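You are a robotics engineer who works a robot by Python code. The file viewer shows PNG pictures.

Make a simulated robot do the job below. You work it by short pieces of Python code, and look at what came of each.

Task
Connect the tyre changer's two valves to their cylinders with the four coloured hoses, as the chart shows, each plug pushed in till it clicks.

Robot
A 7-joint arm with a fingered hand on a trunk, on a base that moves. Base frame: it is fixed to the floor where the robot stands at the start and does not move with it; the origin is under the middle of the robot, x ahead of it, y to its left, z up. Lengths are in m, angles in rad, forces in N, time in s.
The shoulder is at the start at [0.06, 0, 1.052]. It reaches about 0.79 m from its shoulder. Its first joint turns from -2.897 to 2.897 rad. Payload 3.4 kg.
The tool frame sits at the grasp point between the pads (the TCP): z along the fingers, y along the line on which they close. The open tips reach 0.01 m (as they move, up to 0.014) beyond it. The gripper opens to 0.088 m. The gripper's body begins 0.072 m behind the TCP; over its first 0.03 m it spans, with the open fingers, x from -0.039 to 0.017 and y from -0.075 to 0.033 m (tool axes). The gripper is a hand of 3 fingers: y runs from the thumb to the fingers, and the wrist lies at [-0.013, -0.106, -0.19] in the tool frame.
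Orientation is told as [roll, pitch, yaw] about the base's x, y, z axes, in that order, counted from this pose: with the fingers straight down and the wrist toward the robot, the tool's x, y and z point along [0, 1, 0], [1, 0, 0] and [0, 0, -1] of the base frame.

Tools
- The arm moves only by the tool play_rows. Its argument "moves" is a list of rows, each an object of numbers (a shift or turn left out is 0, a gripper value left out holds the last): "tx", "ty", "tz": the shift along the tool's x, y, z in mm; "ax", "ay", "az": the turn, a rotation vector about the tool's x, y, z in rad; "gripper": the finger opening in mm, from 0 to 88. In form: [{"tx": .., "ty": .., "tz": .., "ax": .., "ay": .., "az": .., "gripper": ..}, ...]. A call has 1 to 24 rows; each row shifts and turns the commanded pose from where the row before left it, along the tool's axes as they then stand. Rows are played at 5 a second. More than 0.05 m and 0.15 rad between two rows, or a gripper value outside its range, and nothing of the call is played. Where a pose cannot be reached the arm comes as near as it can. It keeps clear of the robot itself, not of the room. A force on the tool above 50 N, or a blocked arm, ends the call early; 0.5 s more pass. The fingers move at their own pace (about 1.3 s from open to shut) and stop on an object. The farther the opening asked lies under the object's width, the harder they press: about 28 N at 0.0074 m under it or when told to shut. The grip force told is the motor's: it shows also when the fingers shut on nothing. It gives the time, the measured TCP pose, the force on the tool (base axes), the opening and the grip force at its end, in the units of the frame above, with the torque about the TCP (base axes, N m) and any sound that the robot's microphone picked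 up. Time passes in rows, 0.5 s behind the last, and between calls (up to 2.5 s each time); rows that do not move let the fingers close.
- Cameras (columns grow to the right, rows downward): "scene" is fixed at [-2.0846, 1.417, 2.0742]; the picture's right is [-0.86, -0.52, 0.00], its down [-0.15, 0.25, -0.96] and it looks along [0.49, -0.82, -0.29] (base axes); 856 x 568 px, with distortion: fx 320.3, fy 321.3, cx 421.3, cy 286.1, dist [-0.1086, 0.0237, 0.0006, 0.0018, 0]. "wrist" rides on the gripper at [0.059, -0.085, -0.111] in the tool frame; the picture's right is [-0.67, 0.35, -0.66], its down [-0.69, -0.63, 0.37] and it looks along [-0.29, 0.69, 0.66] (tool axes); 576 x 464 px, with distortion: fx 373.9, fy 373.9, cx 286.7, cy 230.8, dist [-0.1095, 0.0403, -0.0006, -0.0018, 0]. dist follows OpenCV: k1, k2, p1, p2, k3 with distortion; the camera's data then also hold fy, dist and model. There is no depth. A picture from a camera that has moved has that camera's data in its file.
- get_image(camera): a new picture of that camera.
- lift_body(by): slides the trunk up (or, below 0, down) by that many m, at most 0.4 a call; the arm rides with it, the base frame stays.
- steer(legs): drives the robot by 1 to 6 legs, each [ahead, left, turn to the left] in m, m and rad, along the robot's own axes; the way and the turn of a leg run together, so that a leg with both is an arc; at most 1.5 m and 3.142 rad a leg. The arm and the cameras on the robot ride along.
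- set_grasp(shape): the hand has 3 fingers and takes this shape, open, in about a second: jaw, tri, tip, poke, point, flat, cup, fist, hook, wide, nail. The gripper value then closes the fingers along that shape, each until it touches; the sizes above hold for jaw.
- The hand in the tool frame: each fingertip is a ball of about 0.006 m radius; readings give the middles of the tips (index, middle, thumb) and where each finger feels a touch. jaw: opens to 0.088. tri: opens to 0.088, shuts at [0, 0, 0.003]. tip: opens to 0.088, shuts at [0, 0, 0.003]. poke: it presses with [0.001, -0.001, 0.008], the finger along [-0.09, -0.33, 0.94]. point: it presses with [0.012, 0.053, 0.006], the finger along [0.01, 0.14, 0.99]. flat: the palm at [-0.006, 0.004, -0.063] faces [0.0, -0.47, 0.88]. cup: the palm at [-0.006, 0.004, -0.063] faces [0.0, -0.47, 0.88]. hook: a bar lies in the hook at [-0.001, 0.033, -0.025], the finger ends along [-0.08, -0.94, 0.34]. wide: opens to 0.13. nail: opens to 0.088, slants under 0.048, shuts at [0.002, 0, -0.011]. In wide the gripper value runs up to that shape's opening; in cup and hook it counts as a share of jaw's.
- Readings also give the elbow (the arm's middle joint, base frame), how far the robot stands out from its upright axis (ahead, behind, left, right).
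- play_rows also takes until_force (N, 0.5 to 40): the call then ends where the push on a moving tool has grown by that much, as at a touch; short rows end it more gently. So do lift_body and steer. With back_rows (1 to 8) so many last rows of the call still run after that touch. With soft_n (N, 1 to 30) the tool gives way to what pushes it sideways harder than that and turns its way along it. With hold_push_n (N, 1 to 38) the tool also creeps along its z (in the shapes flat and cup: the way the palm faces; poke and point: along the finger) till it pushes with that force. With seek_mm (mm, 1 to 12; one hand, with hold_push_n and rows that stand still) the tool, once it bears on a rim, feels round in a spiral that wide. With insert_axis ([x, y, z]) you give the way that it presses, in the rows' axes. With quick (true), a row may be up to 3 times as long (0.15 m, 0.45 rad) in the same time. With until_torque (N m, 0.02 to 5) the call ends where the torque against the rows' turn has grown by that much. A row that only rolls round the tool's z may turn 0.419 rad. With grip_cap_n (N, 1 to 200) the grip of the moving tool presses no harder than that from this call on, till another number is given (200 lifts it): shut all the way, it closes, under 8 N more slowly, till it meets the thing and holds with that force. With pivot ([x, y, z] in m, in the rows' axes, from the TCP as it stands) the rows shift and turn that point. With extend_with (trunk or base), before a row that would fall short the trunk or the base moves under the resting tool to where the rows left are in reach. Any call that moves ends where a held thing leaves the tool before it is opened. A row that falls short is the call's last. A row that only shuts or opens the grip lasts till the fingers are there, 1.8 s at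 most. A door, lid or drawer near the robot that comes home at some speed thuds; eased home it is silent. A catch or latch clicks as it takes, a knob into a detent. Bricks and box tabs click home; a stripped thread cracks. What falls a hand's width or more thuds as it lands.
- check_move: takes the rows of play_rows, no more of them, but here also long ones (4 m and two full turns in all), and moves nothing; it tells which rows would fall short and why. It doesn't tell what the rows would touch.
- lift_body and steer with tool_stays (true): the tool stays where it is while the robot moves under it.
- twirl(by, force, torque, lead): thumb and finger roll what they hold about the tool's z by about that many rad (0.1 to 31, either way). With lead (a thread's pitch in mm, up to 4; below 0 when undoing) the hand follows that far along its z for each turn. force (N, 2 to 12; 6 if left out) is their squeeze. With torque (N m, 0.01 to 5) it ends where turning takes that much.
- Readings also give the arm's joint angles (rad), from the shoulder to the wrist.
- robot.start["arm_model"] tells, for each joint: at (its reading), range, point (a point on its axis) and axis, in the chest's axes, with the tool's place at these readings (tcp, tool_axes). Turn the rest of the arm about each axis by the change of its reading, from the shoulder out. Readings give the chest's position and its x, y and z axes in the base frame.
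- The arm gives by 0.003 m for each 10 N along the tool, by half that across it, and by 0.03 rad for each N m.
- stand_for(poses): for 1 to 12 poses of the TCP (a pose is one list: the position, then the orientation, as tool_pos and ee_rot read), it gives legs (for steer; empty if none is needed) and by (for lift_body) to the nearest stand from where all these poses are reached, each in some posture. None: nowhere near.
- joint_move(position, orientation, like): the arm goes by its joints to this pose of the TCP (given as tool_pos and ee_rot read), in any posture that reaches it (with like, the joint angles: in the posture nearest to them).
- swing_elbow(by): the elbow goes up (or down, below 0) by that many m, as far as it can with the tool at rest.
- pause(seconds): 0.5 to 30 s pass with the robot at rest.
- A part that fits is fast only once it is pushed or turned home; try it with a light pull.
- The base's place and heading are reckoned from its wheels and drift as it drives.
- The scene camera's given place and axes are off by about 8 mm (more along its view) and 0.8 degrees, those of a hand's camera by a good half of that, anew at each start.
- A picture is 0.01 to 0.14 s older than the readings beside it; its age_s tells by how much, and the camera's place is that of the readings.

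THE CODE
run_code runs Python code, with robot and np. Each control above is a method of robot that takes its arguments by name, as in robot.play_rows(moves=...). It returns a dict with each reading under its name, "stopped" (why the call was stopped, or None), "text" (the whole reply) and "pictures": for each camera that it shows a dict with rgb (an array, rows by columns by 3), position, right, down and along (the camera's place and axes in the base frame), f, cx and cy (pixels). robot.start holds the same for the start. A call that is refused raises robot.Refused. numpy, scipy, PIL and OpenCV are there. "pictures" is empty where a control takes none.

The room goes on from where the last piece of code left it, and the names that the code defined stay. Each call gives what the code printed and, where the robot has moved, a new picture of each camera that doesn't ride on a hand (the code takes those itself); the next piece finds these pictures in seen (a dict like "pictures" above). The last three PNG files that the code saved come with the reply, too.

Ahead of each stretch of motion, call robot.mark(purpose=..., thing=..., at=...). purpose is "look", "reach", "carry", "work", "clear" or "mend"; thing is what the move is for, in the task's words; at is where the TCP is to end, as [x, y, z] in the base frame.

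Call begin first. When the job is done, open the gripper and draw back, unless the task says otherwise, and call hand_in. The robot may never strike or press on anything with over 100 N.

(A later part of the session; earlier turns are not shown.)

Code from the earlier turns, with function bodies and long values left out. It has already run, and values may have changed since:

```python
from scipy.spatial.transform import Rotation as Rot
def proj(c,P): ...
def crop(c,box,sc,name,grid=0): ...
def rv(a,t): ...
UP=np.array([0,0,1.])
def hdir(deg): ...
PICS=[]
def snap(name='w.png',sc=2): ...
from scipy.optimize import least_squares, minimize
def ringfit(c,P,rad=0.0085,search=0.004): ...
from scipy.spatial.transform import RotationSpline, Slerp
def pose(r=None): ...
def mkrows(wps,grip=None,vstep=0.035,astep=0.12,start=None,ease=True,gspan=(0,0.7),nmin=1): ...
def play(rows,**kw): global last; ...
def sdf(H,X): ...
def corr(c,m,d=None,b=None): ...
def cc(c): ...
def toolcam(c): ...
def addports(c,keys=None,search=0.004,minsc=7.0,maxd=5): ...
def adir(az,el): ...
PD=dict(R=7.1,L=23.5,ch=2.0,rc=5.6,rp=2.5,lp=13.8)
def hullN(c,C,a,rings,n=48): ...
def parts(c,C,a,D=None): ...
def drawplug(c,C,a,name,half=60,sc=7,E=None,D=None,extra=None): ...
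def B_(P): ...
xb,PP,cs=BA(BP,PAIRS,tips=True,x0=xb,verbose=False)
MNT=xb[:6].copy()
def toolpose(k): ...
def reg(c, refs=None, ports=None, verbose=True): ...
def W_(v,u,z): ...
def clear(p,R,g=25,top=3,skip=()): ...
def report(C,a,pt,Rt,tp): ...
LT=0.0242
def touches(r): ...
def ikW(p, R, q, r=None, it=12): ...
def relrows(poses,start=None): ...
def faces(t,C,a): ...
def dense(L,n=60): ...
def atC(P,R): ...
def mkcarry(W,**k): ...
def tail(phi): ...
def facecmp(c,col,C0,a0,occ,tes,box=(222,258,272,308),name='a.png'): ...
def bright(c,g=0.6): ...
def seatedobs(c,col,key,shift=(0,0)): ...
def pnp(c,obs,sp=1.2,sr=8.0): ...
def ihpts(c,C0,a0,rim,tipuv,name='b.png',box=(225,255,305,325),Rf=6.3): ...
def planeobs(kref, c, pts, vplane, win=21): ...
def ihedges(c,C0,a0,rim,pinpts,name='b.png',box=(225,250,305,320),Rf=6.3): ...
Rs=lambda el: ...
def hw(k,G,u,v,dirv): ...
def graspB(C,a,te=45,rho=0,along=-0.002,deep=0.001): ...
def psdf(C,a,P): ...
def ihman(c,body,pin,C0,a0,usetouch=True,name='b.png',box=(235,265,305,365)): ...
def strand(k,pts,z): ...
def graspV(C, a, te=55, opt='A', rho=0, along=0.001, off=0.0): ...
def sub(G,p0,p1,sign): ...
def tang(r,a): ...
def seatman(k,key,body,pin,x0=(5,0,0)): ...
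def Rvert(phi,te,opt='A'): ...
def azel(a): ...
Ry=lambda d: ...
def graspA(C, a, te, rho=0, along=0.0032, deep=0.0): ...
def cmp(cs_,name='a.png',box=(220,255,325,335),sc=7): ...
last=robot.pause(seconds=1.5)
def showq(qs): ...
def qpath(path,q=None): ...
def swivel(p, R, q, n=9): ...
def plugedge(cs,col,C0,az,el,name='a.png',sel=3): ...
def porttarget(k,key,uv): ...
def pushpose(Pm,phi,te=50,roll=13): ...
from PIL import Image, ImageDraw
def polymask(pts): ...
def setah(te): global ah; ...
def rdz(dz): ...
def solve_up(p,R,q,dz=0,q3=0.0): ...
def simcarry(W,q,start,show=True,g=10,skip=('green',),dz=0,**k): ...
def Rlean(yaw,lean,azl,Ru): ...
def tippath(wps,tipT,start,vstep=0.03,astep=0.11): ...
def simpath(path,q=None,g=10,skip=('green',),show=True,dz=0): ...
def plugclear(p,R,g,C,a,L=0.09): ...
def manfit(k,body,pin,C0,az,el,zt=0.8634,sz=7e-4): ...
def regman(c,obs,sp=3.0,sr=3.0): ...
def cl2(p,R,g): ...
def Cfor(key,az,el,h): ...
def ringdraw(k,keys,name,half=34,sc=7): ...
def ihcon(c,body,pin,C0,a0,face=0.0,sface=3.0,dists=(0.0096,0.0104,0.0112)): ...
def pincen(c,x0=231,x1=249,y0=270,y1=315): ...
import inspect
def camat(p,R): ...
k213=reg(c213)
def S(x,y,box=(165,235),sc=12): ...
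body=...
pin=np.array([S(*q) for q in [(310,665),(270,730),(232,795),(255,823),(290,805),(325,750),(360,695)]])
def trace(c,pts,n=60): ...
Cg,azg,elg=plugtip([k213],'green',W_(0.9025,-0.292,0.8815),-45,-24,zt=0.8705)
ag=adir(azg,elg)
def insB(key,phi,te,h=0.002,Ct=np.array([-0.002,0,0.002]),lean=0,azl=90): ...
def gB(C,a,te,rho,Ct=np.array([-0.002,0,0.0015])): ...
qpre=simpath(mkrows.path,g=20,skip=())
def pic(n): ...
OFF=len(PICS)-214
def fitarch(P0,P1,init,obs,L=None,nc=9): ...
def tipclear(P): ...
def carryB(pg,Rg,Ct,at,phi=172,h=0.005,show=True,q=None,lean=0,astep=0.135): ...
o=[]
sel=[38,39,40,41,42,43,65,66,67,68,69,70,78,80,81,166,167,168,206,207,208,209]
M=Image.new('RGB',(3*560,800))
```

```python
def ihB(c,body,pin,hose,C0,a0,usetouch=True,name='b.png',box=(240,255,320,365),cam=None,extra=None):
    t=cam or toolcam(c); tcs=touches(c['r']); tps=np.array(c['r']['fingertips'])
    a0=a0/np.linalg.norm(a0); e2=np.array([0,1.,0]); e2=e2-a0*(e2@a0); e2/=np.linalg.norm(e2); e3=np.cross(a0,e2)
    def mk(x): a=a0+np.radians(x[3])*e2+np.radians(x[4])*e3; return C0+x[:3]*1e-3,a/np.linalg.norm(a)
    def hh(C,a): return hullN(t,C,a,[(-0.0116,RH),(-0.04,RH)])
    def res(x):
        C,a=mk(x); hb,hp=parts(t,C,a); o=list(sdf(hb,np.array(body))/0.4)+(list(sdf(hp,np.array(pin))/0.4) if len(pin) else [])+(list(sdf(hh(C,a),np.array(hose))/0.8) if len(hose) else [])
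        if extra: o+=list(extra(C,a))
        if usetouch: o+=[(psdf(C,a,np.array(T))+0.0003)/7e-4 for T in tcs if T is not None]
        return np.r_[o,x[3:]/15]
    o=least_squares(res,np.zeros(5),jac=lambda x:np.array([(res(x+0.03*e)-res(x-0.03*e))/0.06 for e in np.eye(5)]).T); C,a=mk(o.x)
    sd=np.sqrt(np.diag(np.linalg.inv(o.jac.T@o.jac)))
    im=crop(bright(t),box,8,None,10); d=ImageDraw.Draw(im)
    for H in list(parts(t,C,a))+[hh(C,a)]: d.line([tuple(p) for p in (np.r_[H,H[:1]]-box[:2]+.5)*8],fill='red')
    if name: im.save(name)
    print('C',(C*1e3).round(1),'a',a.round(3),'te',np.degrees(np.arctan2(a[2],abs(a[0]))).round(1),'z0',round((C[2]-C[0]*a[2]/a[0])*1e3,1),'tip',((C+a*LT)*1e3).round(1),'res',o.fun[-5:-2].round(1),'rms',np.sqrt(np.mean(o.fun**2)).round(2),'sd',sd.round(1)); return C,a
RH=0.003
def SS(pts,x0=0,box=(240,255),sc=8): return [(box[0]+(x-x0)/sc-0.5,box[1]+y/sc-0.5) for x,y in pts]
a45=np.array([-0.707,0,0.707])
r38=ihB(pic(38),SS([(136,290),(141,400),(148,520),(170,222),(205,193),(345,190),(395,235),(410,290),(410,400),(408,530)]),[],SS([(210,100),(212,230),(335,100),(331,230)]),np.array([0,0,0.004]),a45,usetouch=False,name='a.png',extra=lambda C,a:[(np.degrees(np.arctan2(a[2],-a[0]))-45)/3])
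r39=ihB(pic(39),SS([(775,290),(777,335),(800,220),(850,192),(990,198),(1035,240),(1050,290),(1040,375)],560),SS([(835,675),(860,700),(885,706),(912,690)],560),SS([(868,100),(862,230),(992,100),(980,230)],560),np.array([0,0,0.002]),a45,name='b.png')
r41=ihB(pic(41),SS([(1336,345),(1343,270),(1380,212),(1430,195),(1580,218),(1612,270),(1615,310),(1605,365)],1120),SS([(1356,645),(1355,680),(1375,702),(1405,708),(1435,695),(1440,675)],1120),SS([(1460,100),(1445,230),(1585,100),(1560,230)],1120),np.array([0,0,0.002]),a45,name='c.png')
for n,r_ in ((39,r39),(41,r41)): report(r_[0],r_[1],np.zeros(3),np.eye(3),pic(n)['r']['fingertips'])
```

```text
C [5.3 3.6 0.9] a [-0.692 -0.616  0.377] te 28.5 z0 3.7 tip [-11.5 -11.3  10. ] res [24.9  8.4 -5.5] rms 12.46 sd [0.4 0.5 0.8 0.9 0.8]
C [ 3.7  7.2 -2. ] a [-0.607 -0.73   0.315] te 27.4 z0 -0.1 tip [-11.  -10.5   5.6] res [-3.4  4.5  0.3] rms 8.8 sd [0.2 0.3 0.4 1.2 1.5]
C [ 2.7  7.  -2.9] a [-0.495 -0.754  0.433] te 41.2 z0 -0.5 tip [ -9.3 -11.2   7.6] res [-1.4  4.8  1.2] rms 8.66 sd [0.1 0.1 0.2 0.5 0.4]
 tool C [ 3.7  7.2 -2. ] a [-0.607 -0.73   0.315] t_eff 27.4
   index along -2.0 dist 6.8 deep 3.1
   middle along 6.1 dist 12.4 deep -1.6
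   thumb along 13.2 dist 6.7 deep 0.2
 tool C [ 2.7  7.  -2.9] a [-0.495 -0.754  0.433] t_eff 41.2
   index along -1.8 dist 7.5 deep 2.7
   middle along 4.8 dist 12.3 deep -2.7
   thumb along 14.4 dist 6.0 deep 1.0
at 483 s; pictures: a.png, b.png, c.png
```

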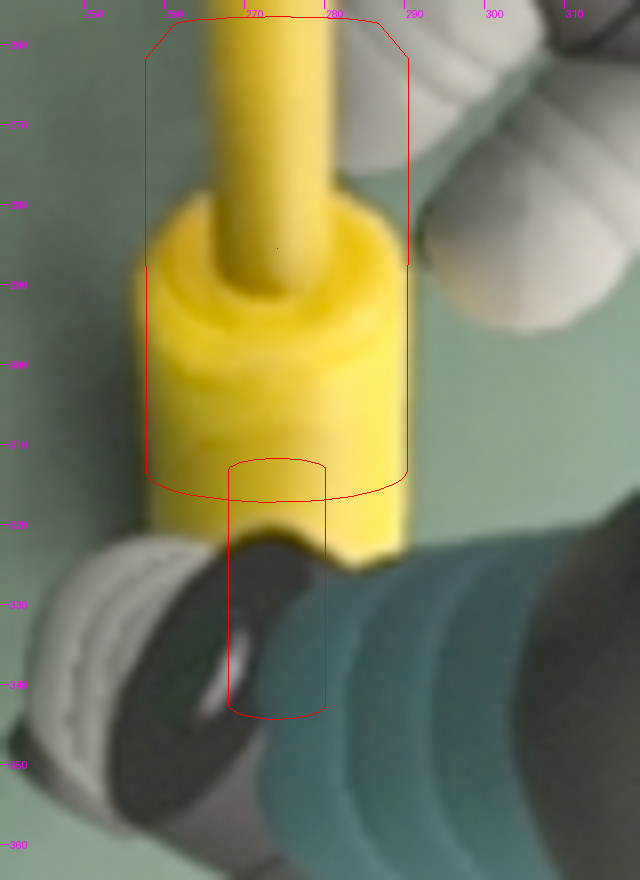

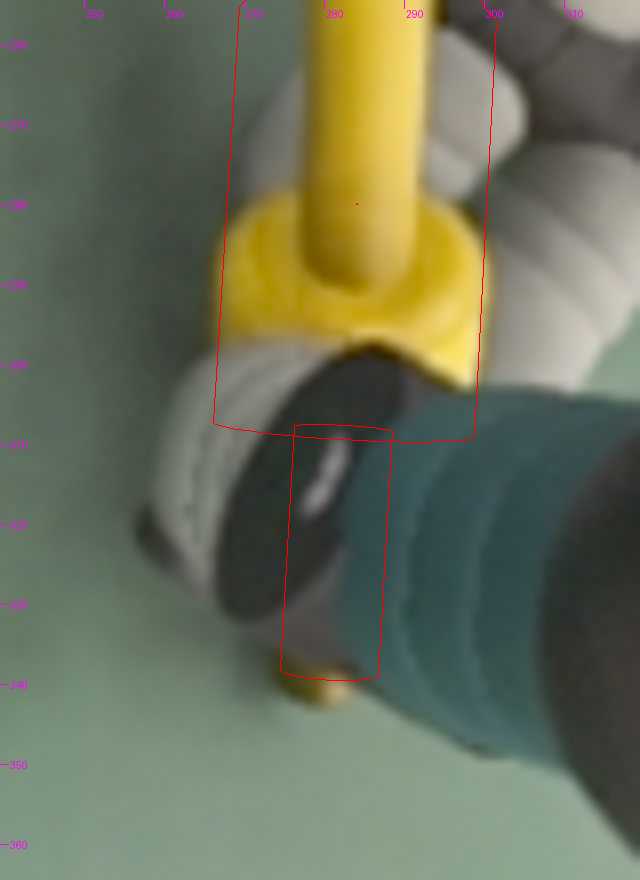

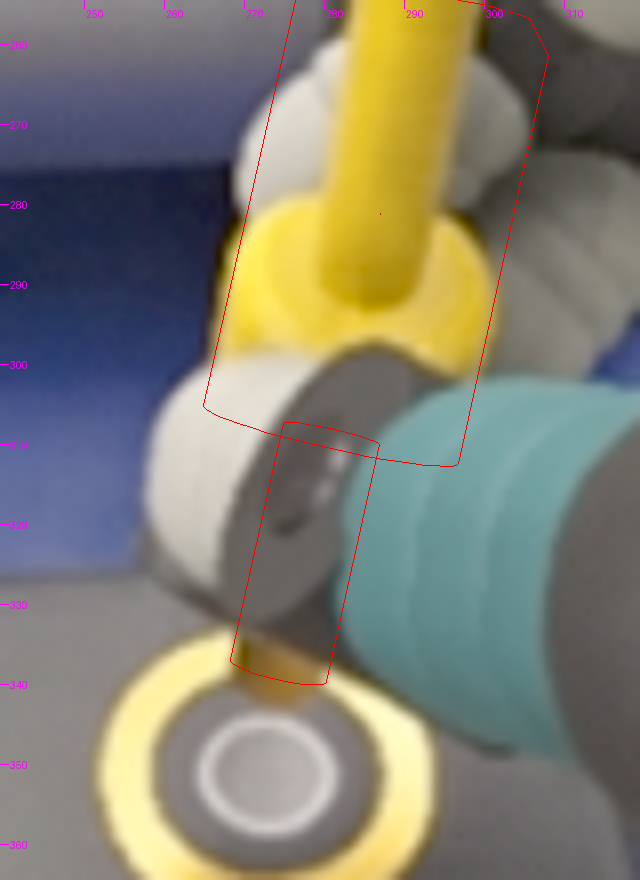

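```python
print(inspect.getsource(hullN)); print(type(RH),RH)
t=toolcam(pic(38)); print(hullN(t,np.array([0,0,0.004]),a45,[(-0.04,0.003),(-0.0116,0.003)])[:5])
```

```text
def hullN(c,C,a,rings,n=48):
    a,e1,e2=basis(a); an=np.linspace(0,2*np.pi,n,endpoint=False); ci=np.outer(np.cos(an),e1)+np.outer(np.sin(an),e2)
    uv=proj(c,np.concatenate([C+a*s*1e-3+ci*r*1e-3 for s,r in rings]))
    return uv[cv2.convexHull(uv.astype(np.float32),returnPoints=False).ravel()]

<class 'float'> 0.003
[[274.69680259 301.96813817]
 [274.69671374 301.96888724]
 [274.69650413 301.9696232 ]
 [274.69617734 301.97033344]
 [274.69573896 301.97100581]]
at 483 s; pictures: none, as the robot has not moved
```

```python
def ihB(c,body,pin,hose,C0,a0,usetouch=True,name='b.png',box=(240,255,320,365),cam=None,extra=None):
    t=cam or toolcam(c); tcs=touches(c['r']); tps=np.array(c['r']['fingertips'])
    a0=a0/np.linalg.norm(a0); e2=np.array([0,1.,0]); e2=e2-a0*(e2@a0); e2/=np.linalg.norm(e2); e3=np.cross(a0,e2)
    def mk(x): a=a0+np.radians(x[3])*e2+np.radians(x[4])*e3; return C0+x[:3]*1e-3,a/np.linalg.norm(a)
    def hh(C,a): return hullN(t,C,a,[(-40,RH),(-11.6,RH)])
    def res(x):
        C,a=mk(x); hb,hp=parts(t,C,a); o=list(sdf(hb,np.array(body))/0.4)+(list(sdf(hp,np.array(pin))/0.4) if len(pin) else [])+(list(sdf(hh(C,a),np.array(hose))/1.0) if len(hose) else [])
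        if extra: o+=list(extra(C,a))
        if usetouch: o+=[(psdf(C,a,np.array(T))+0.0003)/7e-4 for T in tcs if T is not None]
        return np.r_[o,x[3:]/15]
    o=least_squares(res,np.zeros(5),jac=lambda x:np.array([(res(x+0.03*e)-res(x-0.03*e))/0.06 for e in np.eye(5)]).T); C,a=mk(o.x)
    sd=np.sqrt(np.diag(np.linalg.inv(o.jac.T@o.jac)))
    im=crop(bright(t),box,8,None,10); d=ImageDraw.Draw(im)
    for H in list(parts(t,C,a))+[hh(C,a)]: d.line([tuple(p) for p in (np.r_[H,H[:1]]-box[:2]+.5)*8],fill='red')
    if name: im.save(name)
    print('C',(C*1e3).round(1),'a',a.round(3),'te',np.degrees(np.arctan2(a[2],abs(a[0]))).round(1),'z0',round((C[2]-C[0]*a[2]/a[0])*1e3,1),'tip',((C+a*LT)*1e3).round(1),'res',o.fun[-5:-2].round(1),'rms',np.sqrt(np.mean(o.fun**2)).round(2),'sd',sd.round(1)); return C,a
RH=2.8
r38=ihB(pic(38),SS([(136,290),(141,400),(148,520),(170,222),(205,193),(345,190),(395,235),(410,290),(410,400),(408,530)]),[],SS([(210,100),(212,230),(335,100),(331,230)]),np.array([0,0,0.004]),a45,usetouch=False,name='a.png',extra=lambda C,a:[(np.degrees(np.arctan2(a[2],-a[0]))-45)/3])
r39=ihB(pic(39),SS([(775,290),(777,335),(800,220),(850,192),(990,198),(1035,240),(1050,290),(1040,375)],560),SS([(835,675),(860,700),(885,706),(912,690)],560),SS([(868,100),(862,230),(992,100),(980,230)],560),np.array([0,0,0.002]),a45,name='b.png')
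r41=ihB(pic(41),SS([(1336,345),(1343,270),(1380,212),(1430,195),(1580,218),(1612,270),(1615,310),(1605,365)],1120),SS([(1356,645),(1355,680),(1375,702),(1405,708),(1435,695),(1440,675)],1120),SS([(1460,100),(1445,230),(1585,100),(1560,230)],1120),np.array([0,0,0.002]),a45,name='c.png')
for n,r_ in ((39,r39),(41,r41)): report(r_[0],r_[1],np.zeros(3),np.eye(3),pic(n)['r']['fingertips'])
print(PD)
```

```text
C [ 0.5 -3.4  1.9] a [-0.714 -0.075  0.696] te 44.3 z0 2.4 tip [-16.7  -5.2  18.7] res [ 0.5  0.  -0.2] rms 0.56 sd [0.5 0.8 1.  4.5 1.9]
C [-4.   2.   4.3] a [-0.669 -0.081  0.738] te 47.8 z0 -0.2 tip [-20.2   0.1  22.2] res [1.3 0.4 0. ] rms 0.78 sd [0.2 0.3 0.4 0.5 0.3]
C [-4.1  1.9  4.8] a [-0.607 -0.119  0.786] te 52.3 z0 -0.5 tip [-18.8  -0.9  23.9] res [1.1 1.1 0.4] rms 1.06 sd [0.2 0.3 0.4 0.5 0.2]
 tool C [-4.   2.   4.3] a [-0.669 -0.081  0.738] t_eff 47.8
   index along -6.9 dist 10.7 deep 5.0
   middle along 0.8 dist 10.5 deep -5.2
   thumb along -5.1 dist 9.5 deep 0.4
 tool C [-4.1  1.9  4.8] a [-0.607 -0.119  0.786] t_eff 52.3
   index along -7.2 dist 10.6 deep 4.0
   middle along -0.5 dist 10.7 deep -5.5
   thumb along -3.9 dist 10.2 deep 1.2
{'R': 6.8, 'L': 23.3, 'ch': 1.7, 'rc': 5.4, 'rp': 2.55, 'lp': 12.5}
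at 483 s; pictures: a.png, b.png, c.png
```

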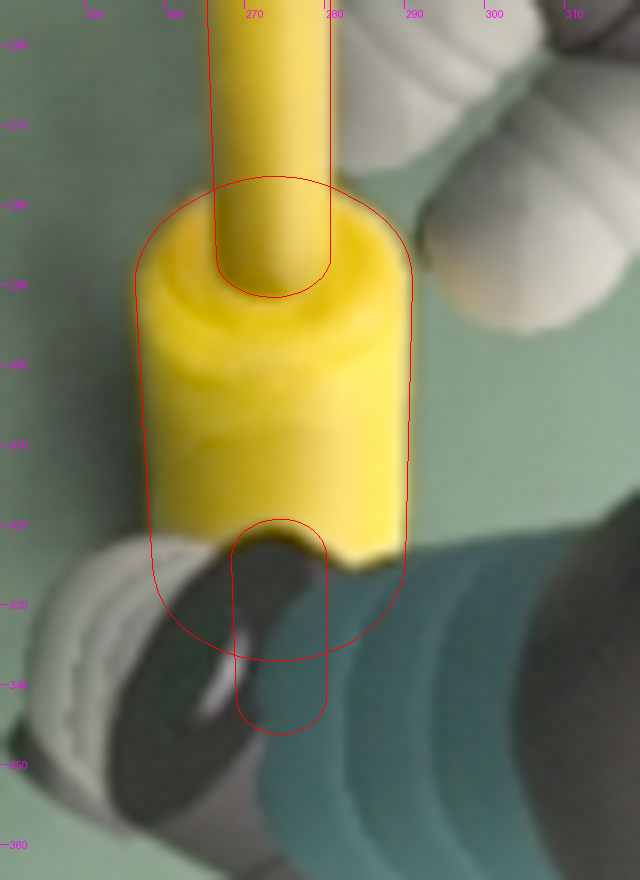

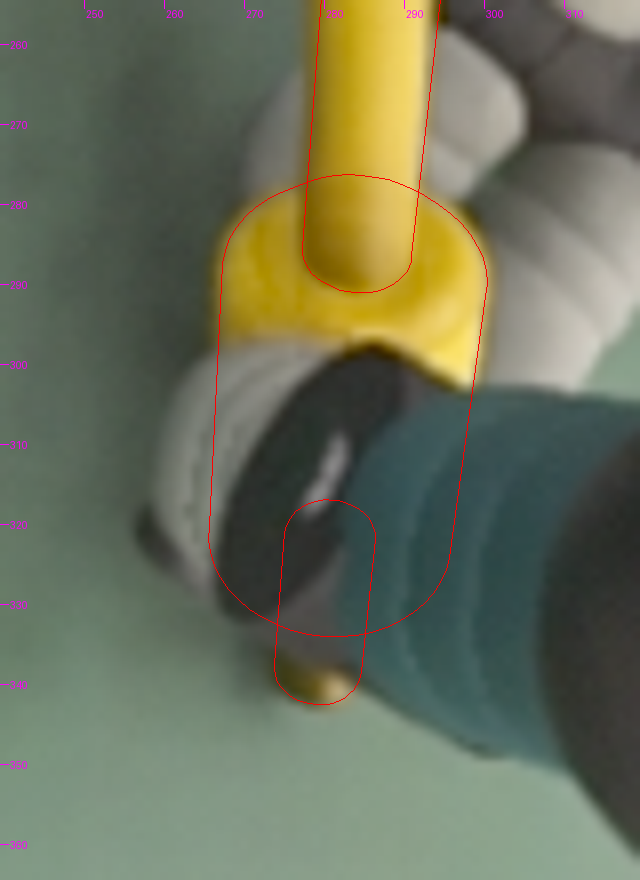

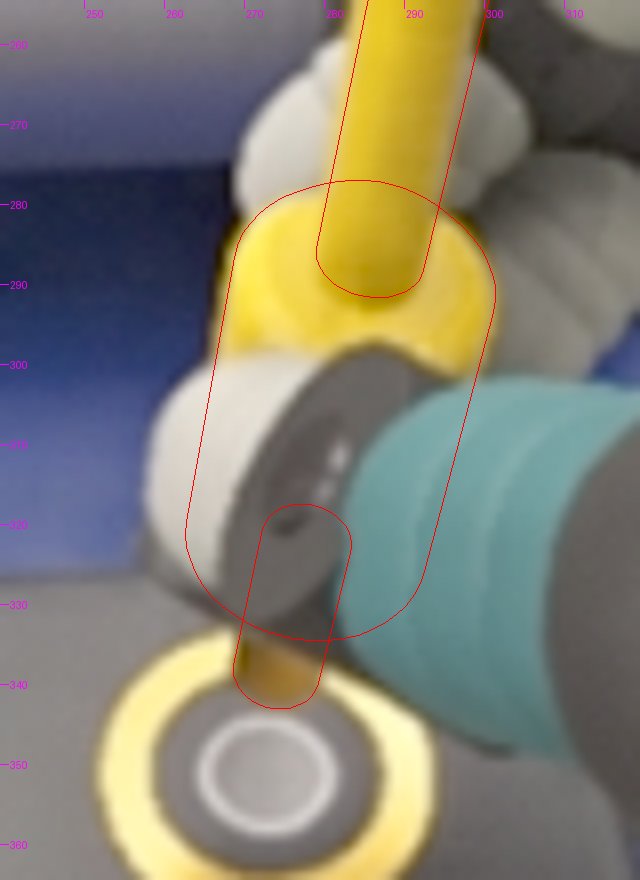

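```python
CtB=np.array([-0.0035,0,0.0043])
fc=lambda o:[(float(a),b,c) for a,b,c in o]
for te,rho in ((48,0),(48,6),(48,12),(44,6),(52,6)):
    pg,Rg=gB(Cg,ag,te,rho,CtB); qq,e,er,_=ikW(pg,Rg,qpre,it=15); print(te,rho,qq.round(2),fc(clear(pg,Rg,21,5)),plugclear(pg,Rg,21,Cg,ag))
Ch_=np.array([-0.004,0.002,0.0047]); ah_=np.array([-0.62,-0.11,0.777]); ah_/=np.linalg.norm(ah_)
def insG(key,phi,Ct,at,h=0.004,lean=0,azl=90):
    te=np.degrees(np.arctan2(at[2],abs(at[0]))); R=Rvert(phi,te,'B' if at[0]<0 else 'A'); a=R@at; ax=np.cross(a,-UP); R=Rot.from_rotvec(ax/(np.linalg.norm(ax)+1e-12)*np.arcsin(np.linalg.norm(ax))).as_matrix()@R
    if lean: R=rv(np.cross(UP,hdir(azl+16)),np.radians(lean))@R
    return PP[key]+h*UP-R@(Ct+LT*at),R
for phi in (160,175,190,205,220):
  for lean in (0,8):
    p,R=insG('p3',phi,Ch_,ah_,0.004,lean); qq,cost=solve_up(p,R,[-0.12,0.48,-0.03,2.24,1.1,-0.7,0.6]); p2=p-0.016*UP
    print(phi,lean,qq.round(2),round(cost,6),fc(clear(p,R,12,3,('green','V34'))),fc(clear(p2,R,12,2,('green',))))
```

```text
48 0 [ 0.02  0.51 -0.09  1.88 -1.61 -0.12  0.92] [(-5.4, 'cylAB', 'indexP'), (4.6, 'plate', 'index'), (8.3, 'cylCD', 'middle'), (11.1, 'table', 'index'), (20.6, 'sp34', 'thumb')] (np.float64(3.9), 'thumb', -4)
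48 6 [-0.12  0.51 -0.26  1.95 -0.93 -0.24  0.36] [(-2.8, 'cylAB', 'indexP'), (5.2, 'plate', 'thumb'), (7.3, 'cylCD', 'middle'), (11.7, 'table', 'thumb'), (17.3, 'sp34', 'thenar')] (np.float64(3.9), 'thumb', -4)
48 12 [-0.21  0.52 -0.36  2.01 -0.65 -0.36  0.17] [(0.2, 'cylAB', 'indexP'), (3.6, 'plate', 'thumb'), (6.3, 'cylCD', 'middle'), (10.1, 'table', 'thumb'), (13.6, 'sp34', 'thenar')] (np.float64(3.9), 'thumb', -4)
44 6 [ 0.04  0.51 -0.11  1.91 -1.23 -0.22  0.62] [(-0.3, 'cylAB', 'indexP'), (5.5, 'plate', 'thumb'), (7.1, 'cylCD', 'middle'), (12.0, 'table', 'thumb'), (17.9, 'sp34', 'thenar')] (np.float64(3.9), 'thumb', -4)
52 6 [-0.32  0.54 -0.46  1.97 -0.72 -0.28  0.21] [(-4.8, 'cylAB', 'indexP'), (4.9, 'plate', 'thumb'), (7.6, 'cylCD', 'middle'), (11.4, 'table', 'thumb'), (16.7, 'sp34', 'thenar')] (np.float64(3.9), 'thumb', -4)
160 0 [-0.15  0.51  0.    1.87  1.92 -1.07 -0.06] 0.0 [(-1.0, 'white', 'cam'), (0.3, 'yellow', 'cam'), (26.6, 'w4plug', 'index')] [(-1.9, 'yellow', 'cam'), (4.4, 'V34', 'middle')]
160 8 [-0.2   0.57  0.    1.85  1.83 -1.19  0.01] 0.0 [(-1.8, 'yellow', 'cam'), (14.2, 'white', 'cam'), (32.6, 'w4plug', 'index')] [(-2.4, 'yellow', 'cam'), (5.3, 'V34', 'middle')]
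175 0 [-0.09  0.39  0.    2.06  1.66 -0.85 -0.03] 0.0 [(-17.3, 'yellow', 'cam'), (7.9, 'white', 'index'), (22.8, 'w4plug', 'middle')] [(-19.1, 'yellow', 'cam'), (4.4, 'V34', 'middle')]
175 8 [-0.15  0.45  0.    2.05  1.59 -0.99  0.02] 0.0 [(-18.8, 'yellow', 'cam'), (13.2, 'white', 'index'), (28.0, 'w4plug', 'middle')] [(-17.0, 'yellow', 'cam'), (5.6, 'V34', 'middle')]
190 0 [ 0.01  0.3   0.    2.2   1.3  -0.63  0.07] 0.0 [(3.2, 'white', 'index'), (11.0, 'yellow', 'cam'), (16.1, 'w4plug', 'middle')] [(4.4, 'V34', 'middle'), (5.8, 'white', 'index')]
190 8 [-0.06  0.34  0.    2.2   1.28 -0.78  0.07] 0.0 [(8.8, 'yellow', 'cam'), (9.0, 'white', 'index'), (22.5, 'w4plug', 'middle')] [(5.8, 'V34', 'middle'), (11.1, 'yellow', 'cam')]
205 0 [ 0.14  0.25  0.    2.27  0.74 -0.44  0.35] 0.0 [(0.2, 'white', 'indexP'), (11.7, 'w4plug', 'middle'), (37.7, 'sp34', 'thumb')] [(0.7, 'w4plug', 'middle'), (2.7, 'white', 'middle')]
205 8 [ 0.07  0.27  0.    2.29  0.85 -0.58  0.2 ] 0.0 [(5.2, 'white', 'middle'), (18.9, 'w4plug', 'middle'), (34.8, 'sp34', 'thumb')] [(5.9, 'V34', 'middle'), (7.8, 'white', 'middle')]
220 0 [ 0.3   0.25  0.    2.27 -0.15 -0.36  0.95] 0.0 [(-4.4, 'white', 'indexP'), (11.5, 'w4plug', 'middle'), (38.2, 'sp34', 'thumb')] [(-1.3, 'white', 'middleP'), (0.3, 'w4plug', 'middle')]
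220 8 [ 0.23  0.24  0.    2.29  0.19 -0.42  0.56] 0.0 [(2.2, 'white', 'middleP'), (18.7, 'w4plug', 'middle'), (35.3, 'sp34', 'thumb')] [(4.9, 'white', 'middleP'), (5.9, 'V34', 'middle')]
at 483 s; pictures: none, as the robot has not moved
```

```python
for te in (45,48):
  for dy in (0,-6,-12):
    for rho in (8,13,18):
        a_=adir(azg+dy,elg); pg,Rg=gB(Cg,a_,te,rho,CtB); qq,cost=solve_up(pg,Rg,[-0.1,0.5,-0.2,2.0,-0.7,-0.35,0.2]); print(te,dy,rho,qq.round(2),fc(clear(pg,Rg,20,4)),plugclear(pg,Rg,20,Cg,ag)[:2])
```

```text
45 0 8 [ 0.13  0.5   0.    1.94 -0.89 -0.21  0.25] [(0.1, 'cylAB', 'indexP'), (4.9, 'plate', 'thumb'), (6.6, 'cylCD', 'middle'), (11.4, 'table', 'thumb')] (np.float64(3.4), 'thumb')
45 0 13 [ 0.14  0.5   0.    1.99 -0.6  -0.3   0.01] [(2.8, 'cylAB', 'indexP'), (3.6, 'plate', 'thumb'), (5.8, 'cylCD', 'middle'), (10.1, 'table', 'thumb')] (np.float64(3.4), 'thumb')
45 0 18 [ 0.14  0.5   0.    2.04 -0.44 -0.41 -0.1 ] [(2.4, 'plate', 'thumb'), (4.9, 'cylCD', 'middle'), (5.9, 'cylAB', 'indexP'), (8.9, 'table', 'thumb')] (np.float64(3.4), 'thumb')
45 -6 8 [ 0.09  0.5   0.    1.95 -0.35 -0.15 -0.18] [(1.1, 'cylAB', 'indexP'), (4.9, 'cylCD', 'middle'), (4.9, 'plate', 'thumb'), (11.4, 'table', 'thumb')] (np.float64(2.9), 'thumb')
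45 -6 13 [ 0.1   0.49  0.    2.   -0.2  -0.27 -0.28] [(3.2, 'cylAB', 'indexP'), (3.6, 'plate', 'thumb'), (4.1, 'cylCD', 'middle'), (10.1, 'table', 'thumb')] (np.float64(2.9), 'thumb')
45 -6 18 [ 0.1   0.5   0.    2.05 -0.12 -0.39 -0.31] [(2.4, 'plate', 'thumb'), (3.2, 'cylCD', 'middle'), (5.7, 'cylAB', 'indexP'), (8.9, 'table', 'thumb')] (np.float64(2.9), 'thumb')
45 -12 8 [ 0.05  0.5   0.    1.95  0.36 -0.15 -0.79] [(2.3, 'cylAB', 'indexP'), (3.1, 'cylCD', 'middle'), (4.9, 'plate', 'thumb'), (11.4, 'table', 'thumb')] (np.float64(2.3), 'thumb')
45 -12 13 [ 0.05  0.5   0.    2.    0.24 -0.27 -0.62] [(2.4, 'cylCD', 'middle'), (3.6, 'plate', 'thumb'), (4.5, 'cylAB', 'indexP'), (10.1, 'table', 'thumb')] (np.float64(2.4), 'thumb')
45 -12 18 [ 0.05  0.5   0.    2.05  0.21 -0.39 -0.53] [(1.6, 'cylCD', 'middle'), (2.4, 'plate', 'thumb'), (6.5, 'cylAB', 'indexP'), (8.9, 'table', 'thumb')] (np.float64(2.4), 'thumb')
48 0 8 [ 0.11  0.5   0.    1.97 -0.56 -0.21 -0.09] [(-1.8, 'cylAB', 'indexP'), (4.7, 'plate', 'thumb'), (6.8, 'cylCD', 'middle'), (11.2, 'table', 'thumb')] (np.float64(3.4), 'thumb')
48 0 13 [ 0.12  0.5   0.    2.01 -0.38 -0.32 -0.22] [(0.8, 'cylAB', 'indexP'), (3.4, 'plate', 'thumb'), (5.9, 'cylCD', 'middle'), (9.9, 'table', 'thumb')] (np.float64(3.4), 'thumb')
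48 0 18 [ 0.12  0.5   0.    2.06 -0.28 -0.43 -0.27] [(2.2, 'plate', 'thumb'), (3.8, 'cylAB', 'indexP'), (5.0, 'cylCD', 'middle'), (8.7, 'table', 'thumb')] (np.float64(3.4), 'thumb')
48 -6 8 [ 0.07  0.5   0.    1.97  0.   -0.18 -0.54] [(-1.1, 'cylAB', 'indexP'), (4.7, 'plate', 'thumb'), (5.0, 'cylCD', 'middle'), (11.2, 'table', 'thumb')] (np.float64(2.9), 'thumb')
48 -6 13 [ 0.07  0.49  0.    2.02  0.02 -0.3  -0.51] [(0.8, 'cylAB', 'indexP'), (3.4, 'plate', 'thumb'), (4.2, 'cylCD', 'middle'), (9.9, 'table', 'thumb')] (np.float64(2.9), 'thumb')
48 -6 18 [ 0.07  0.5   0.    2.06  0.03 -0.42 -0.47] [(2.2, 'plate', 'thumb'), (3.2, 'cylAB', 'indexP'), (3.4, 'cylCD', 'middle'), (8.7, 'table', 'thumb')] (np.float64(3.0), 'thumb')
48 -12 8 [ 0.03  0.5   0.    1.96  0.57 -0.2  -1.01] [(-0.8, 'cylAB', 'indexP'), (3.3, 'cylCD', 'middle'), (4.7, 'plate', 'thumb'), (11.2, 'table', 'thumb')] (np.float64(2.4), 'thumb')
48 -12 13 [ 0.03  0.5   0.    2.01  0.41 -0.31 -0.79] [(1.6, 'cylAB', 'indexP'), (2.5, 'cylCD', 'middle'), (3.4, 'plate', 'thumb'), (9.9, 'table', 'thumb')] (np.float64(2.4), 'thumb')
48 -12 18 [ 0.02  0.51  0.    2.05  0.35 -0.43 -0.67] [(1.8, 'cylCD', 'middle'), (2.2, 'plate', 'thumb'), (3.9, 'cylAB', 'indexP'), (8.7, 'table', 'thumb')] (np.float64(2.4), 'thumb')
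at 483 s; pictures: none, as the robot has not moved
```

```python
pg,Rg=gB(Cg,adir(azg-2,elg),46,15,CtB); print(fc(clear(pg,Rg,20,5)))
ppre=pg+W_(-0.007,0.001,0.019)
rows=mkrows([(pg+W_(-0.028,-0.004,0.055),Slerp([0,1],Rot.from_matrix([pose()[1],Rg]))(0.85).as_matrix()),(ppre,Rg)],grip=21,vstep=0.022,astep=0.11)
qpre=simpath(mkrows.path,g=21,skip=())
print(robot.check_move(moves=rows)['text'])
```

```text
[(3.1, 'cylAB', 'indexP'), (3.1, 'plate', 'thumb'), (4.9, 'cylCD', 'middle'), (9.6, 'table', 'thumb'), (12.9, 'sp34', 'thenar')]
[ 0.824  -0.341   0.9855] [ 0.26  0.26 -0.28  1.94 -2.01 -1.02  0.35] 0.0 0.0 dq 0.04 [(34.5, 'white', 'thumb'), (62.2, 'w4plug', 'thumb')]
[ 0.8267 -0.3346  0.9845] [ 0.24  0.24 -0.27  1.98 -1.96 -0.95  0.39] 0.0 0.0 dq 0.07 [(37.6, 'white', 'thumb'), (64.6, 'w4plug', 'thumb')]
[ 0.8306 -0.3275  0.9822] [ 0.22  0.21 -0.26  2.02 -1.9  -0.88  0.43] 0.0 0.0 dq 0.08 [(41.6, 'white', 'palm'), (60.0, 'yellow', 'palm')]
[ 0.8352 -0.3211  0.9788] [ 0.2   0.2  -0.24  2.06 -1.83 -0.79  0.47] 0.0 0.0 dq 0.08 [(40.9, 'white', 'palm'), (53.2, 'yellow', 'palm')]
[ 0.8404 -0.3152  0.9744] [ 0.18  0.19 -0.22  2.09 -1.75 -0.71  0.49] 0.0 0.0 dq 0.08 [(40.8, 'white', 'palm'), (47.4, 'yellow', 'palm')]
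[ 0.8462 -0.3097  0.969 ] [ 0.16  0.2  -0.2   2.11 -1.65 -0.63  0.5 ] 0.0 0.0 dq 0.1 [(40.6, 'white', 'palm'), (42.9, 'yellow', 'palm')]
[ 0.8524 -0.3047  0.9627] [ 0.14  0.21 -0.18  2.12 -1.54 -0.55  0.49] 0.0 0.0 dq 0.11 [(38.6, 'yellow', 'palm'), (41.2, 'white', 'palm')]
[ 0.8589 -0.3001  0.9556] [ 0.12  0.22 -0.16  2.13 -1.4  -0.48  0.47] 0.0 0.0 dq 0.14 [(35.5, 'yellow', 'palm'), (40.8, 'V34', 'thumb')]
[ 0.8656 -0.2958  0.9479] [ 0.1   0.24 -0.14  2.13 -1.23 -0.41  0.41] 0.0 0.0 dq 0.17 [(34.1, 'yellow', 'palm'), (34.2, 'cylCD', 'middle')]
[ 0.8725 -0.2919  0.9395] [ 0.06  0.27 -0.14  2.13 -1.02 -0.35  0.31] 0.0 0.0 dq 0.21 [(24.4, 'cylCD', 'middle'), (30.1, 'V34', 'thumb')]
[ 0.8807 -0.2888  0.9269] [ 0.    0.33 -0.17  2.11 -0.8  -0.33  0.2 ] 0.0 0.0 dq 0.22 [(13.0, 'cylCD', 'middle'), (22.6, 'cylAB', 'index')]
[ 0.8896 -0.2871  0.911 ] [-0.06  0.39 -0.21  2.08 -0.62 -0.33  0.11] 0.0 0.0 dq 0.18 [(7.1, 'cylCD', 'middle'), (10.7, 'cylAB', 'index')]
[ 0.8945 -0.2863  0.9023] [-0.1   0.43 -0.24  2.06 -0.54 -0.34  0.08] 0.0 0.0 dq 0.08 [(6.1, 'cylCD', 'middle'), (8.1, 'cylAB', 'indexP')]
every row is in reach
fingertips at the last pose, as now bent (base frame): [[0.949, -0.015, 0.902], [0.956, -0.026, 0.907], [0.926, -0.039, 0.896]]
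at 483 s; pictures: scene
```

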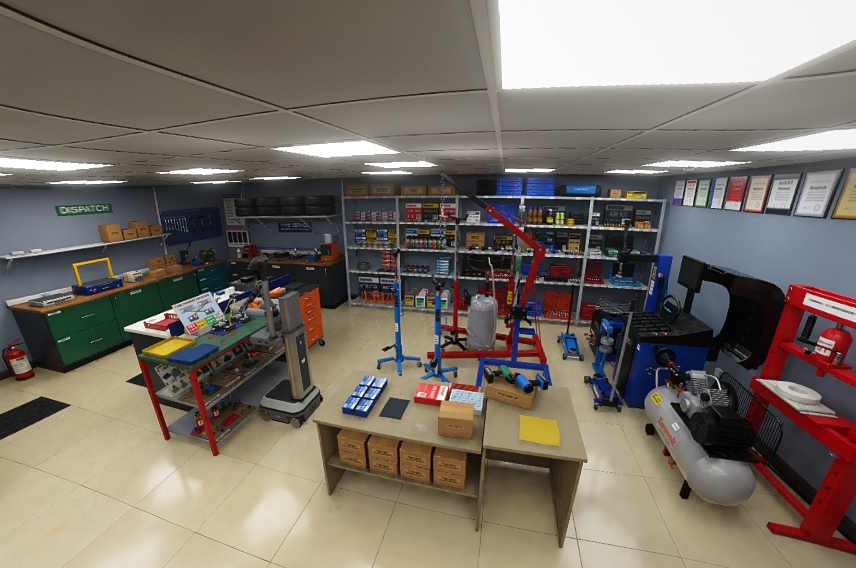

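```python
robot.mark(purpose='mend',thing='green hose: reach for the dropped plug',at=[float(x) for x in pg])
play(rows)
c214=snap('w.png')
addports(c214); k214=reg(c214)
drawplug(k214,Cg,ag,'a.png')
```

```text
stopped None
time_s 485.7
tool_pos [0.939, -0.0281, 0.9016]
ee_rot [-0.359, -0.234, 0.651]
contact_force [-0.1, -1.1, -0.2]
moment [-0.04, 0.01, 0.02]
finger_gap 0.0218
grasp_force 0.1
fingertips [[0.0052, 0.0157, 0.0027], [-0.0093, 0.0155, 0.0023], [0.0, -0.018, 0.0025]]
joint angles [-0.11, 0.435, -0.251, 2.051, -0.56, -0.33, 0.106]
elbow [0.5672, -0.0862, 1.2751]
   joints allow a turn about the tool's z of: [0.873, 0.0]
   robot x, y, heading: [0.3829, -0.1507, 0.276]
   chest position: [0.3798, -0.1465, 1.0549]
p2 [149.3  79.2] [ 5.1 -2.3] 8.9 11.1 False
B [322.  139.3] [ 2.  -1.7] 8.93 6.7 False
reg [-0.2  0.1 -0.9 -0.9  0.9 -0. ] [] 0 tool [ 0.9393 -0.0283  0.903 ] read [ 0.939  -0.0281  0.9016]
at 486 s; pictures: scene, w.png, a.png
```

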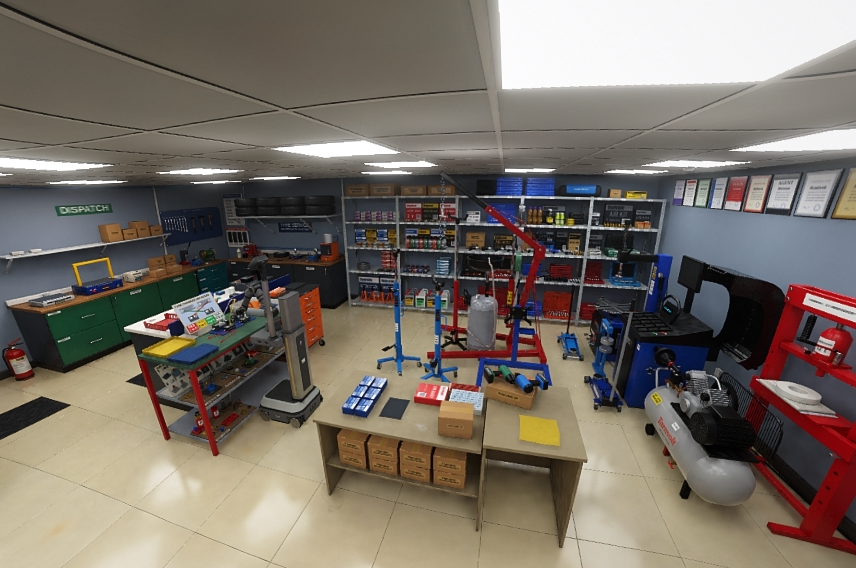

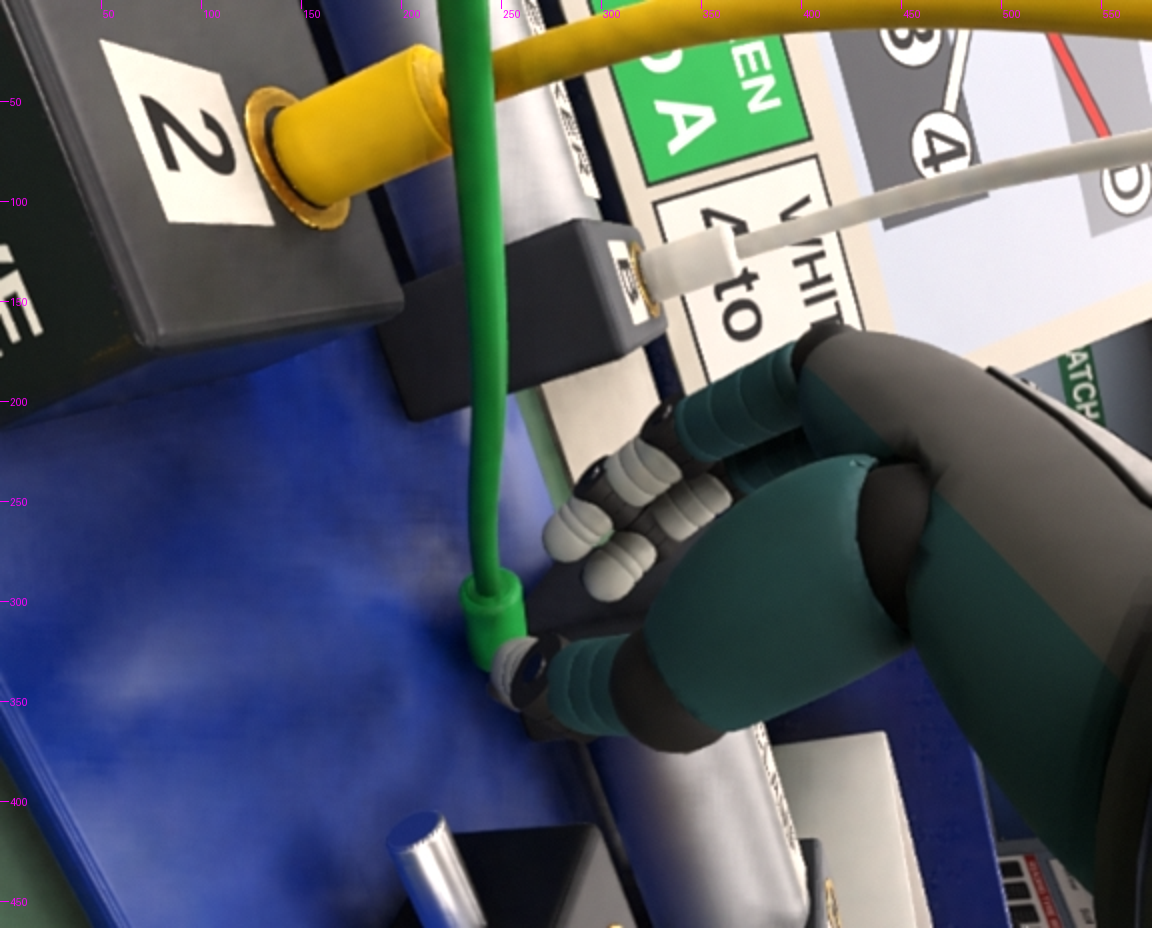

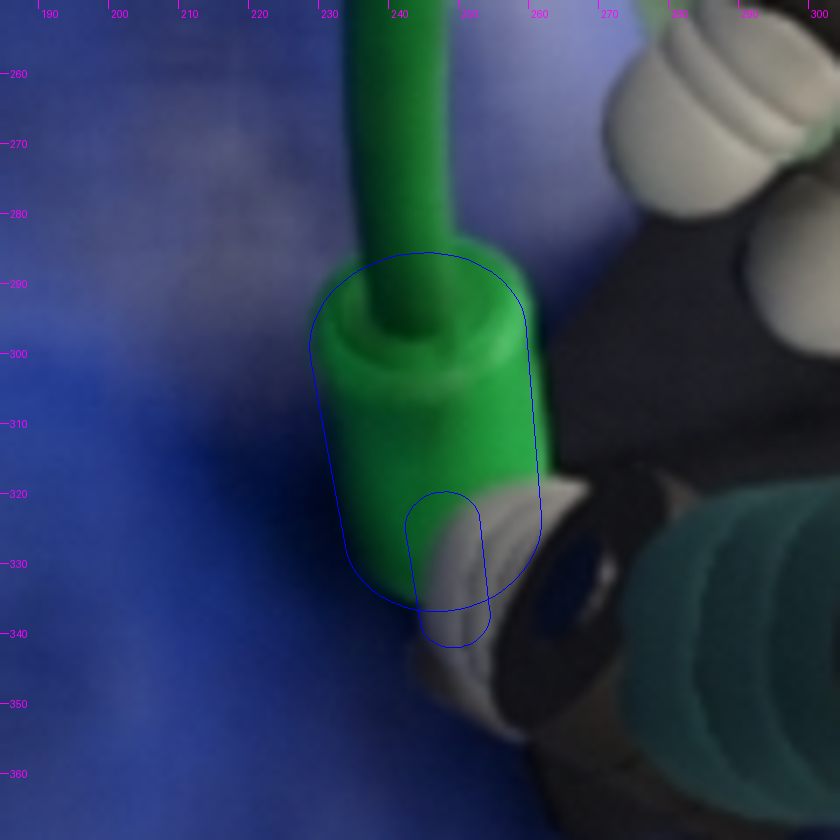

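```python
b2=ringfit(cc(c214),PP['p2']); bB=ringfit(cc(c214),PP['B'])
k214=regman(c214,[(PP['p2'],b2[0],1.5),(PP['B'],bB[0],1.0)])
print(B_(toolpose(k214)[0]),B_(pose()[0]))
def SD(pts,k,C,half=60,sc=7):
    u=proj(k,C); return np.array([(int(u[0]-half)+x/sc-0.5,int(u[1]-half)+y/sc-0.5) for x,y in pts])
k_old=corr(c214,MNT,np.array([-0.2,0.1,-0.9,-0.9,0.9,0.]))
b214=SD([(312,315),(325,275),(352,250),(465,235),(505,255),(530,290),(540,360),(552,450),(322,400),(335,480),(348,545),(385,590),(415,605)],k_old,Cg)
h214=SD([(348,120),(358,240),(448,120),(452,230)],k_old,Cg)
def fit2(x):
    C=Cg+x[:3]*1e-3; a=adir(x[3],x[4]); hb,hp=parts(k213,C,a); hb2,_=parts(k214,C,a)
    return np.r_[sdf(hb,body)/0.6,sdf(hp,pin)/0.8,sdf(hb2,b214)/0.5,((C+LT*a)[2]-0.8705)/7e-4]
o=least_squares(fit2,[0,0,0,azg,elg],jac=lambda x:np.array([(fit2(x+0.03*e)-fit2(x-0.03*e))/0.06 for e in np.eye(5)]).T); print(o.x.round(1),np.sqrt(np.mean(o.fun**2)))
Cg2=Cg+o.x[:3]*1e-3; ag2=adir(*o.x[3:]); print(B_(Cg2),azel(ag2),B_(Cg2+LT*ag2)); drawplug(k214,Cg2,ag2,'a.png')
pt,Rt=toolpose(k214); print((Rt.T@(Cg2-pt)*1e3).round(1),(Rt.T@ag2).round(3))
```

```text
d [-1.1 -0.7 -1.  -0.   0.2 -0.3] res [-0.1 -0.1  0.   0.1] tool-read [-0.9 -0.9  1.4]
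[ 0.894  -0.2867  0.903 ] [ 0.8949 -0.2858  0.9016]
[ -0.1   0.    0.6 -50.  -22.2] 1.3291604766605003
[ 0.9037 -0.2915  0.8812] (-66, -22) [ 0.9128 -0.312   0.872 ]
[ 0.5  2.  24.3] [-0.734 -0.046  0.677]
at 486 s; pictures: a.png
```

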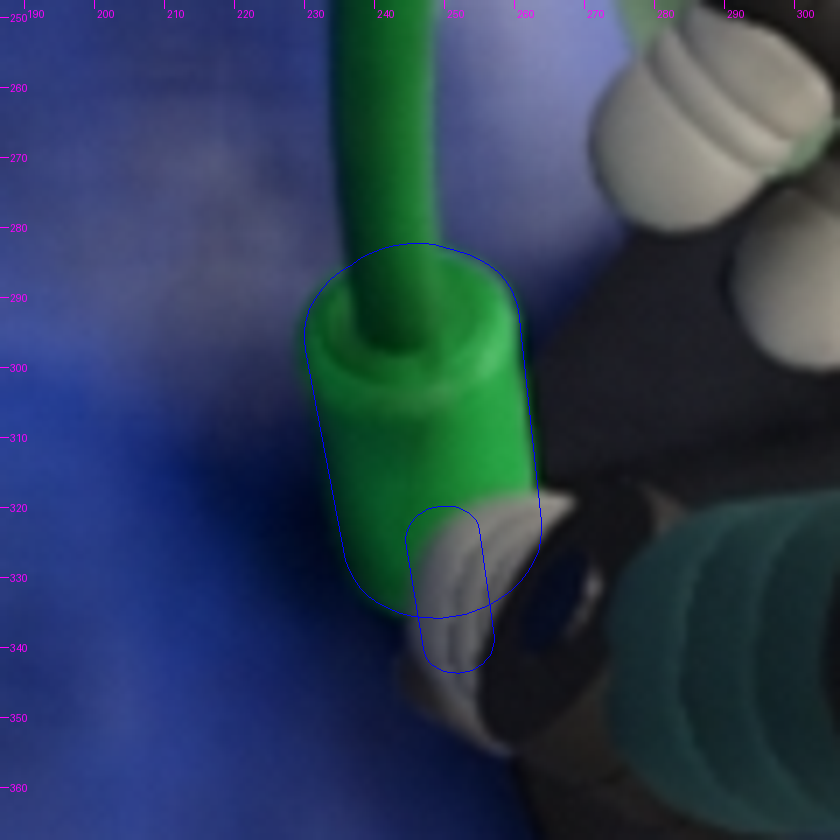

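```python
CtB=np.array([-0.0035,0.0005,0.0043])
pg,Rg=gB(Cg2,adir(azel(ag2)[0]+16+3,-23),46,15,CtB); print(Rot.from_matrix(Rt.T@Rg).as_rotvec().round(3),fc(clear(pg,Rg,21,4)),(Rg.T@ag2).round(3))
rows_d=mkrows([(pg,Rg)],start=(pt,Rt),vstep=0.008,nmin=4)
for p,R in mkrows.path: print(B_(p),fc(clear(p,R,21,2,('green',))),plugclear(p,R,21,Cg2,ag2)[:2])
def carryG(pg,Rg,Ct,at,phi=192,lean=5,h=0.012,show=True,q=None,astep=0.13):
    pe,Re=insG('p3',phi,Ct,at,h,lean); sl=Slerp([0,1],Rot.from_matrix([Rg,Re])); C0=pg+Rg@Ct; Ce=pe+Re@Ct
    W=[(C0+W_(-0.008,0.003,0.02),0.04),(W_(0.886,-0.290,0.935),0.28),(W_(0.876,-0.308,0.953),0.62),(Ce+W_(0.004,0.010,0.008),0.92),(Ce,1.0)]
    wp=[(C,sl(t).as_matrix()) for C,t in W]
    rows,path=tippath(wp,Ct,(pg,Rg),vstep=0.018,astep=astep)
    if show:
        q=np.array(q)
        for p,R in path:
            qn,e,er,_=ikW(p,R,q,it=15); print(B_(p),azel(R@at),qn.round(2),round(e*1e3,1),'dq',np.abs(qn-q).max().round(2),fc(clear(p,R,10,2,('green',))),tipclear(p+R@(Ct+LT*at))); q=qn
    return rows,path
qg=ikW(pg,Rg,last['joint angles'],it=15)[0]
rows,path=carryG(pg,Rg,Ch_,ah_,q=qg); print(len(rows))
print(robot.check_move(moves=relrows([(pg,Rg)],start=(pt,Rt))+rows)['text'])
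```

```text
[-0.003 -0.033  0.006] [(2.4, 'cylAB', 'indexP'), (3.2, 'plate', 'thumb'), (4.9, 'cylCD', 'middle'), (9.7, 'table', 'thumb')] [-0.712 -0.044  0.701]
[ 0.8948 -0.2868  0.9008] [(5.6, 'cylCD', 'middle'), (7.8, 'cylAB', 'indexP')] (np.float64(8.7), 'index')
[ 0.8966 -0.287   0.8958] [(5.4, 'cylCD', 'middle'), (6.5, 'cylAB', 'indexP')] (np.float64(6.8), 'index')
[ 0.8983 -0.2871  0.8908] [(4.4, 'cylAB', 'indexP'), (5.2, 'cylCD', 'middle')] (np.float64(2.3), 'index')
[ 0.9001 -0.2873  0.8858] [(3.3, 'cylAB', 'indexP'), (5.0, 'cylCD', 'middle')] (np.float64(2.9), 'index')
[ 0.9009 -0.2874  0.8836] [(2.4, 'cylAB', 'indexP'), (3.2, 'plate', 'thumb')] (np.float64(3.6), 'index')
[ 0.898  -0.2861  0.8909] (-69, -30) [-0.2   0.49 -0.33  2.06 -0.4  -0.38  0.01] 0.0 dq 0.03 [(4.3, 'cylCD', 'middle'), (4.5, 'cylAB', 'indexP')] (4.2, 'cylCD')
[ 0.8933 -0.2843  0.9032] (-70, -31) [-0.23  0.44 -0.35  2.09 -0.35 -0.37  0.  ] 0.0 dq 0.05 [(7.4, 'cylCD', 'middle'), (9.2, 'cylAB', 'indexP')] (9.5, 'cylCD')
[ 0.8897 -0.2834  0.915 ] (-73, -34) [-0.29  0.4  -0.39  2.12 -0.22 -0.37 -0.01] 0.0 dq 0.14 [(9.1, 'cylCD', 'middle'), (17.6, 'cylAB', 'index')] (14.7, 'cylCD')
[ 0.8865 -0.2836  0.9255] (-77, -38) [-0.35  0.37 -0.44  2.15 -0.07 -0.38 -0.02] 0.0 dq 0.14 [(12.5, 'cylCD', 'middle'), (26.7, 'cylAB', 'index')] (19.4, 'cylCD')
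[ 0.8841 -0.2844  0.9341] (-80, -41) [-0.41  0.35 -0.49  2.17  0.07 -0.38 -0.04] 0.0 dq 0.15 [(17.4, 'cylCD', 'middle'), (33.2, 'yellow', 'palm')] (23.4, 'cylCD')
[ 0.8823 -0.2858  0.9402] (-83, -45) [-0.46  0.33 -0.53  2.19  0.22 -0.39 -0.06] 0.0 dq 0.14 [(22.2, 'cylCD', 'middle'), (34.3, 'yellow', 'palm')] (26.5, 'cylCD')
[ 0.8809 -0.2882  0.9456] (-85, -48) [-0.51  0.32 -0.56  2.2   0.35 -0.41 -0.07] 0.0 dq 0.14 [(26.9, 'cylCD', 'middle'), (36.4, 'yellow', 'palm')] (28.1, 'V34')
[ 0.8794 -0.2916  0.9504] (-88, -52) [-0.55  0.32 -0.59  2.21  0.49 -0.42 -0.07] 0.0 dq 0.13 [(30.4, 'cylCD', 'index'), (35.1, 'white', 'palm')] (28.6, 'V34')
[ 0.8778 -0.2957  0.9543] (-90, -56) [-0.58  0.31 -0.61  2.22  0.62 -0.43 -0.08] 0.0 dq 0.13 [(29.8, 'white', 'palm'), (33.4, 'cylCD', 'index')] (28.8, 'V34')
[ 0.876  -0.3003  0.9567] (-93, -60) [-0.61  0.31 -0.63  2.22  0.74 -0.45 -0.07] 0.0 dq 0.12 [(25.7, 'white', 'palm'), (36.3, 'cylCD', 'index')] (28.5, 'V34')
[ 0.8737 -0.3051  0.9574] (-95, -64) [-0.63  0.31 -0.64  2.22  0.85 -0.47 -0.06] 0.0 dq 0.11 [(23.4, 'white', 'palm'), (36.0, 'yellow', 'cam')] (27.1, 'V34')
[ 0.8705 -0.3106  0.9573] (-97, -68) [-0.64  0.32 -0.64  2.22  0.95 -0.49 -0.04] 0.0 dq 0.1 [(21.2, 'white', 'middleP'), (30.9, 'yellow', 'cam')] (25.6, 'V34')
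[ 0.8668 -0.3169  0.9568] (-99, -72) [-0.64  0.32 -0.64  2.23  1.05 -0.5  -0.01] 0.0 dq 0.1 [(17.2, 'white', 'middleP'), (25.9, 'yellow', 'cam')] (24.2, 'V34')
[ 0.863  -0.3239  0.9558] (-99, -76) [-0.64  0.32 -0.64  2.23  1.14 -0.52  0.02] 0.0 dq 0.09 [(13.3, 'white', 'middleP'), (20.6, 'yellow', 'cam')] (22.5, 'V34')
[ 0.8594 -0.3314  0.9544] (-99, -80) [-0.63  0.32 -0.64  2.22  1.22 -0.53  0.05] 0.0 dq 0.09 [(9.2, 'white', 'indexP'), (15.5, 'yellow', 'cam')] (20.5, 'V34')
[ 0.8566 -0.3386  0.9501] (-95, -83) [-0.62  0.34 -0.64  2.22  1.28 -0.53  0.1 ] 0.0 dq 0.06 [(5.2, 'white', 'indexP'), (12.2, 'yellow', 'cam')] (15.8, 'V34')
[ 0.8552 -0.3427  0.9465] (-90, -85) [-0.61  0.35 -0.63  2.22  1.31 -0.53  0.13] 0.0 dq 0.03 [(3.6, 'white', 'index'), (11.6, 'yellow', 'cam')] (12.0, 'V34')
17
every row is in reach
fingertips at the last pose, as now bent (base frame): [[0.929, -0.104, 0.95], [0.92, -0.111, 0.941], [0.91, -0.077, 0.94]]
at 486 s; pictures: scene
```

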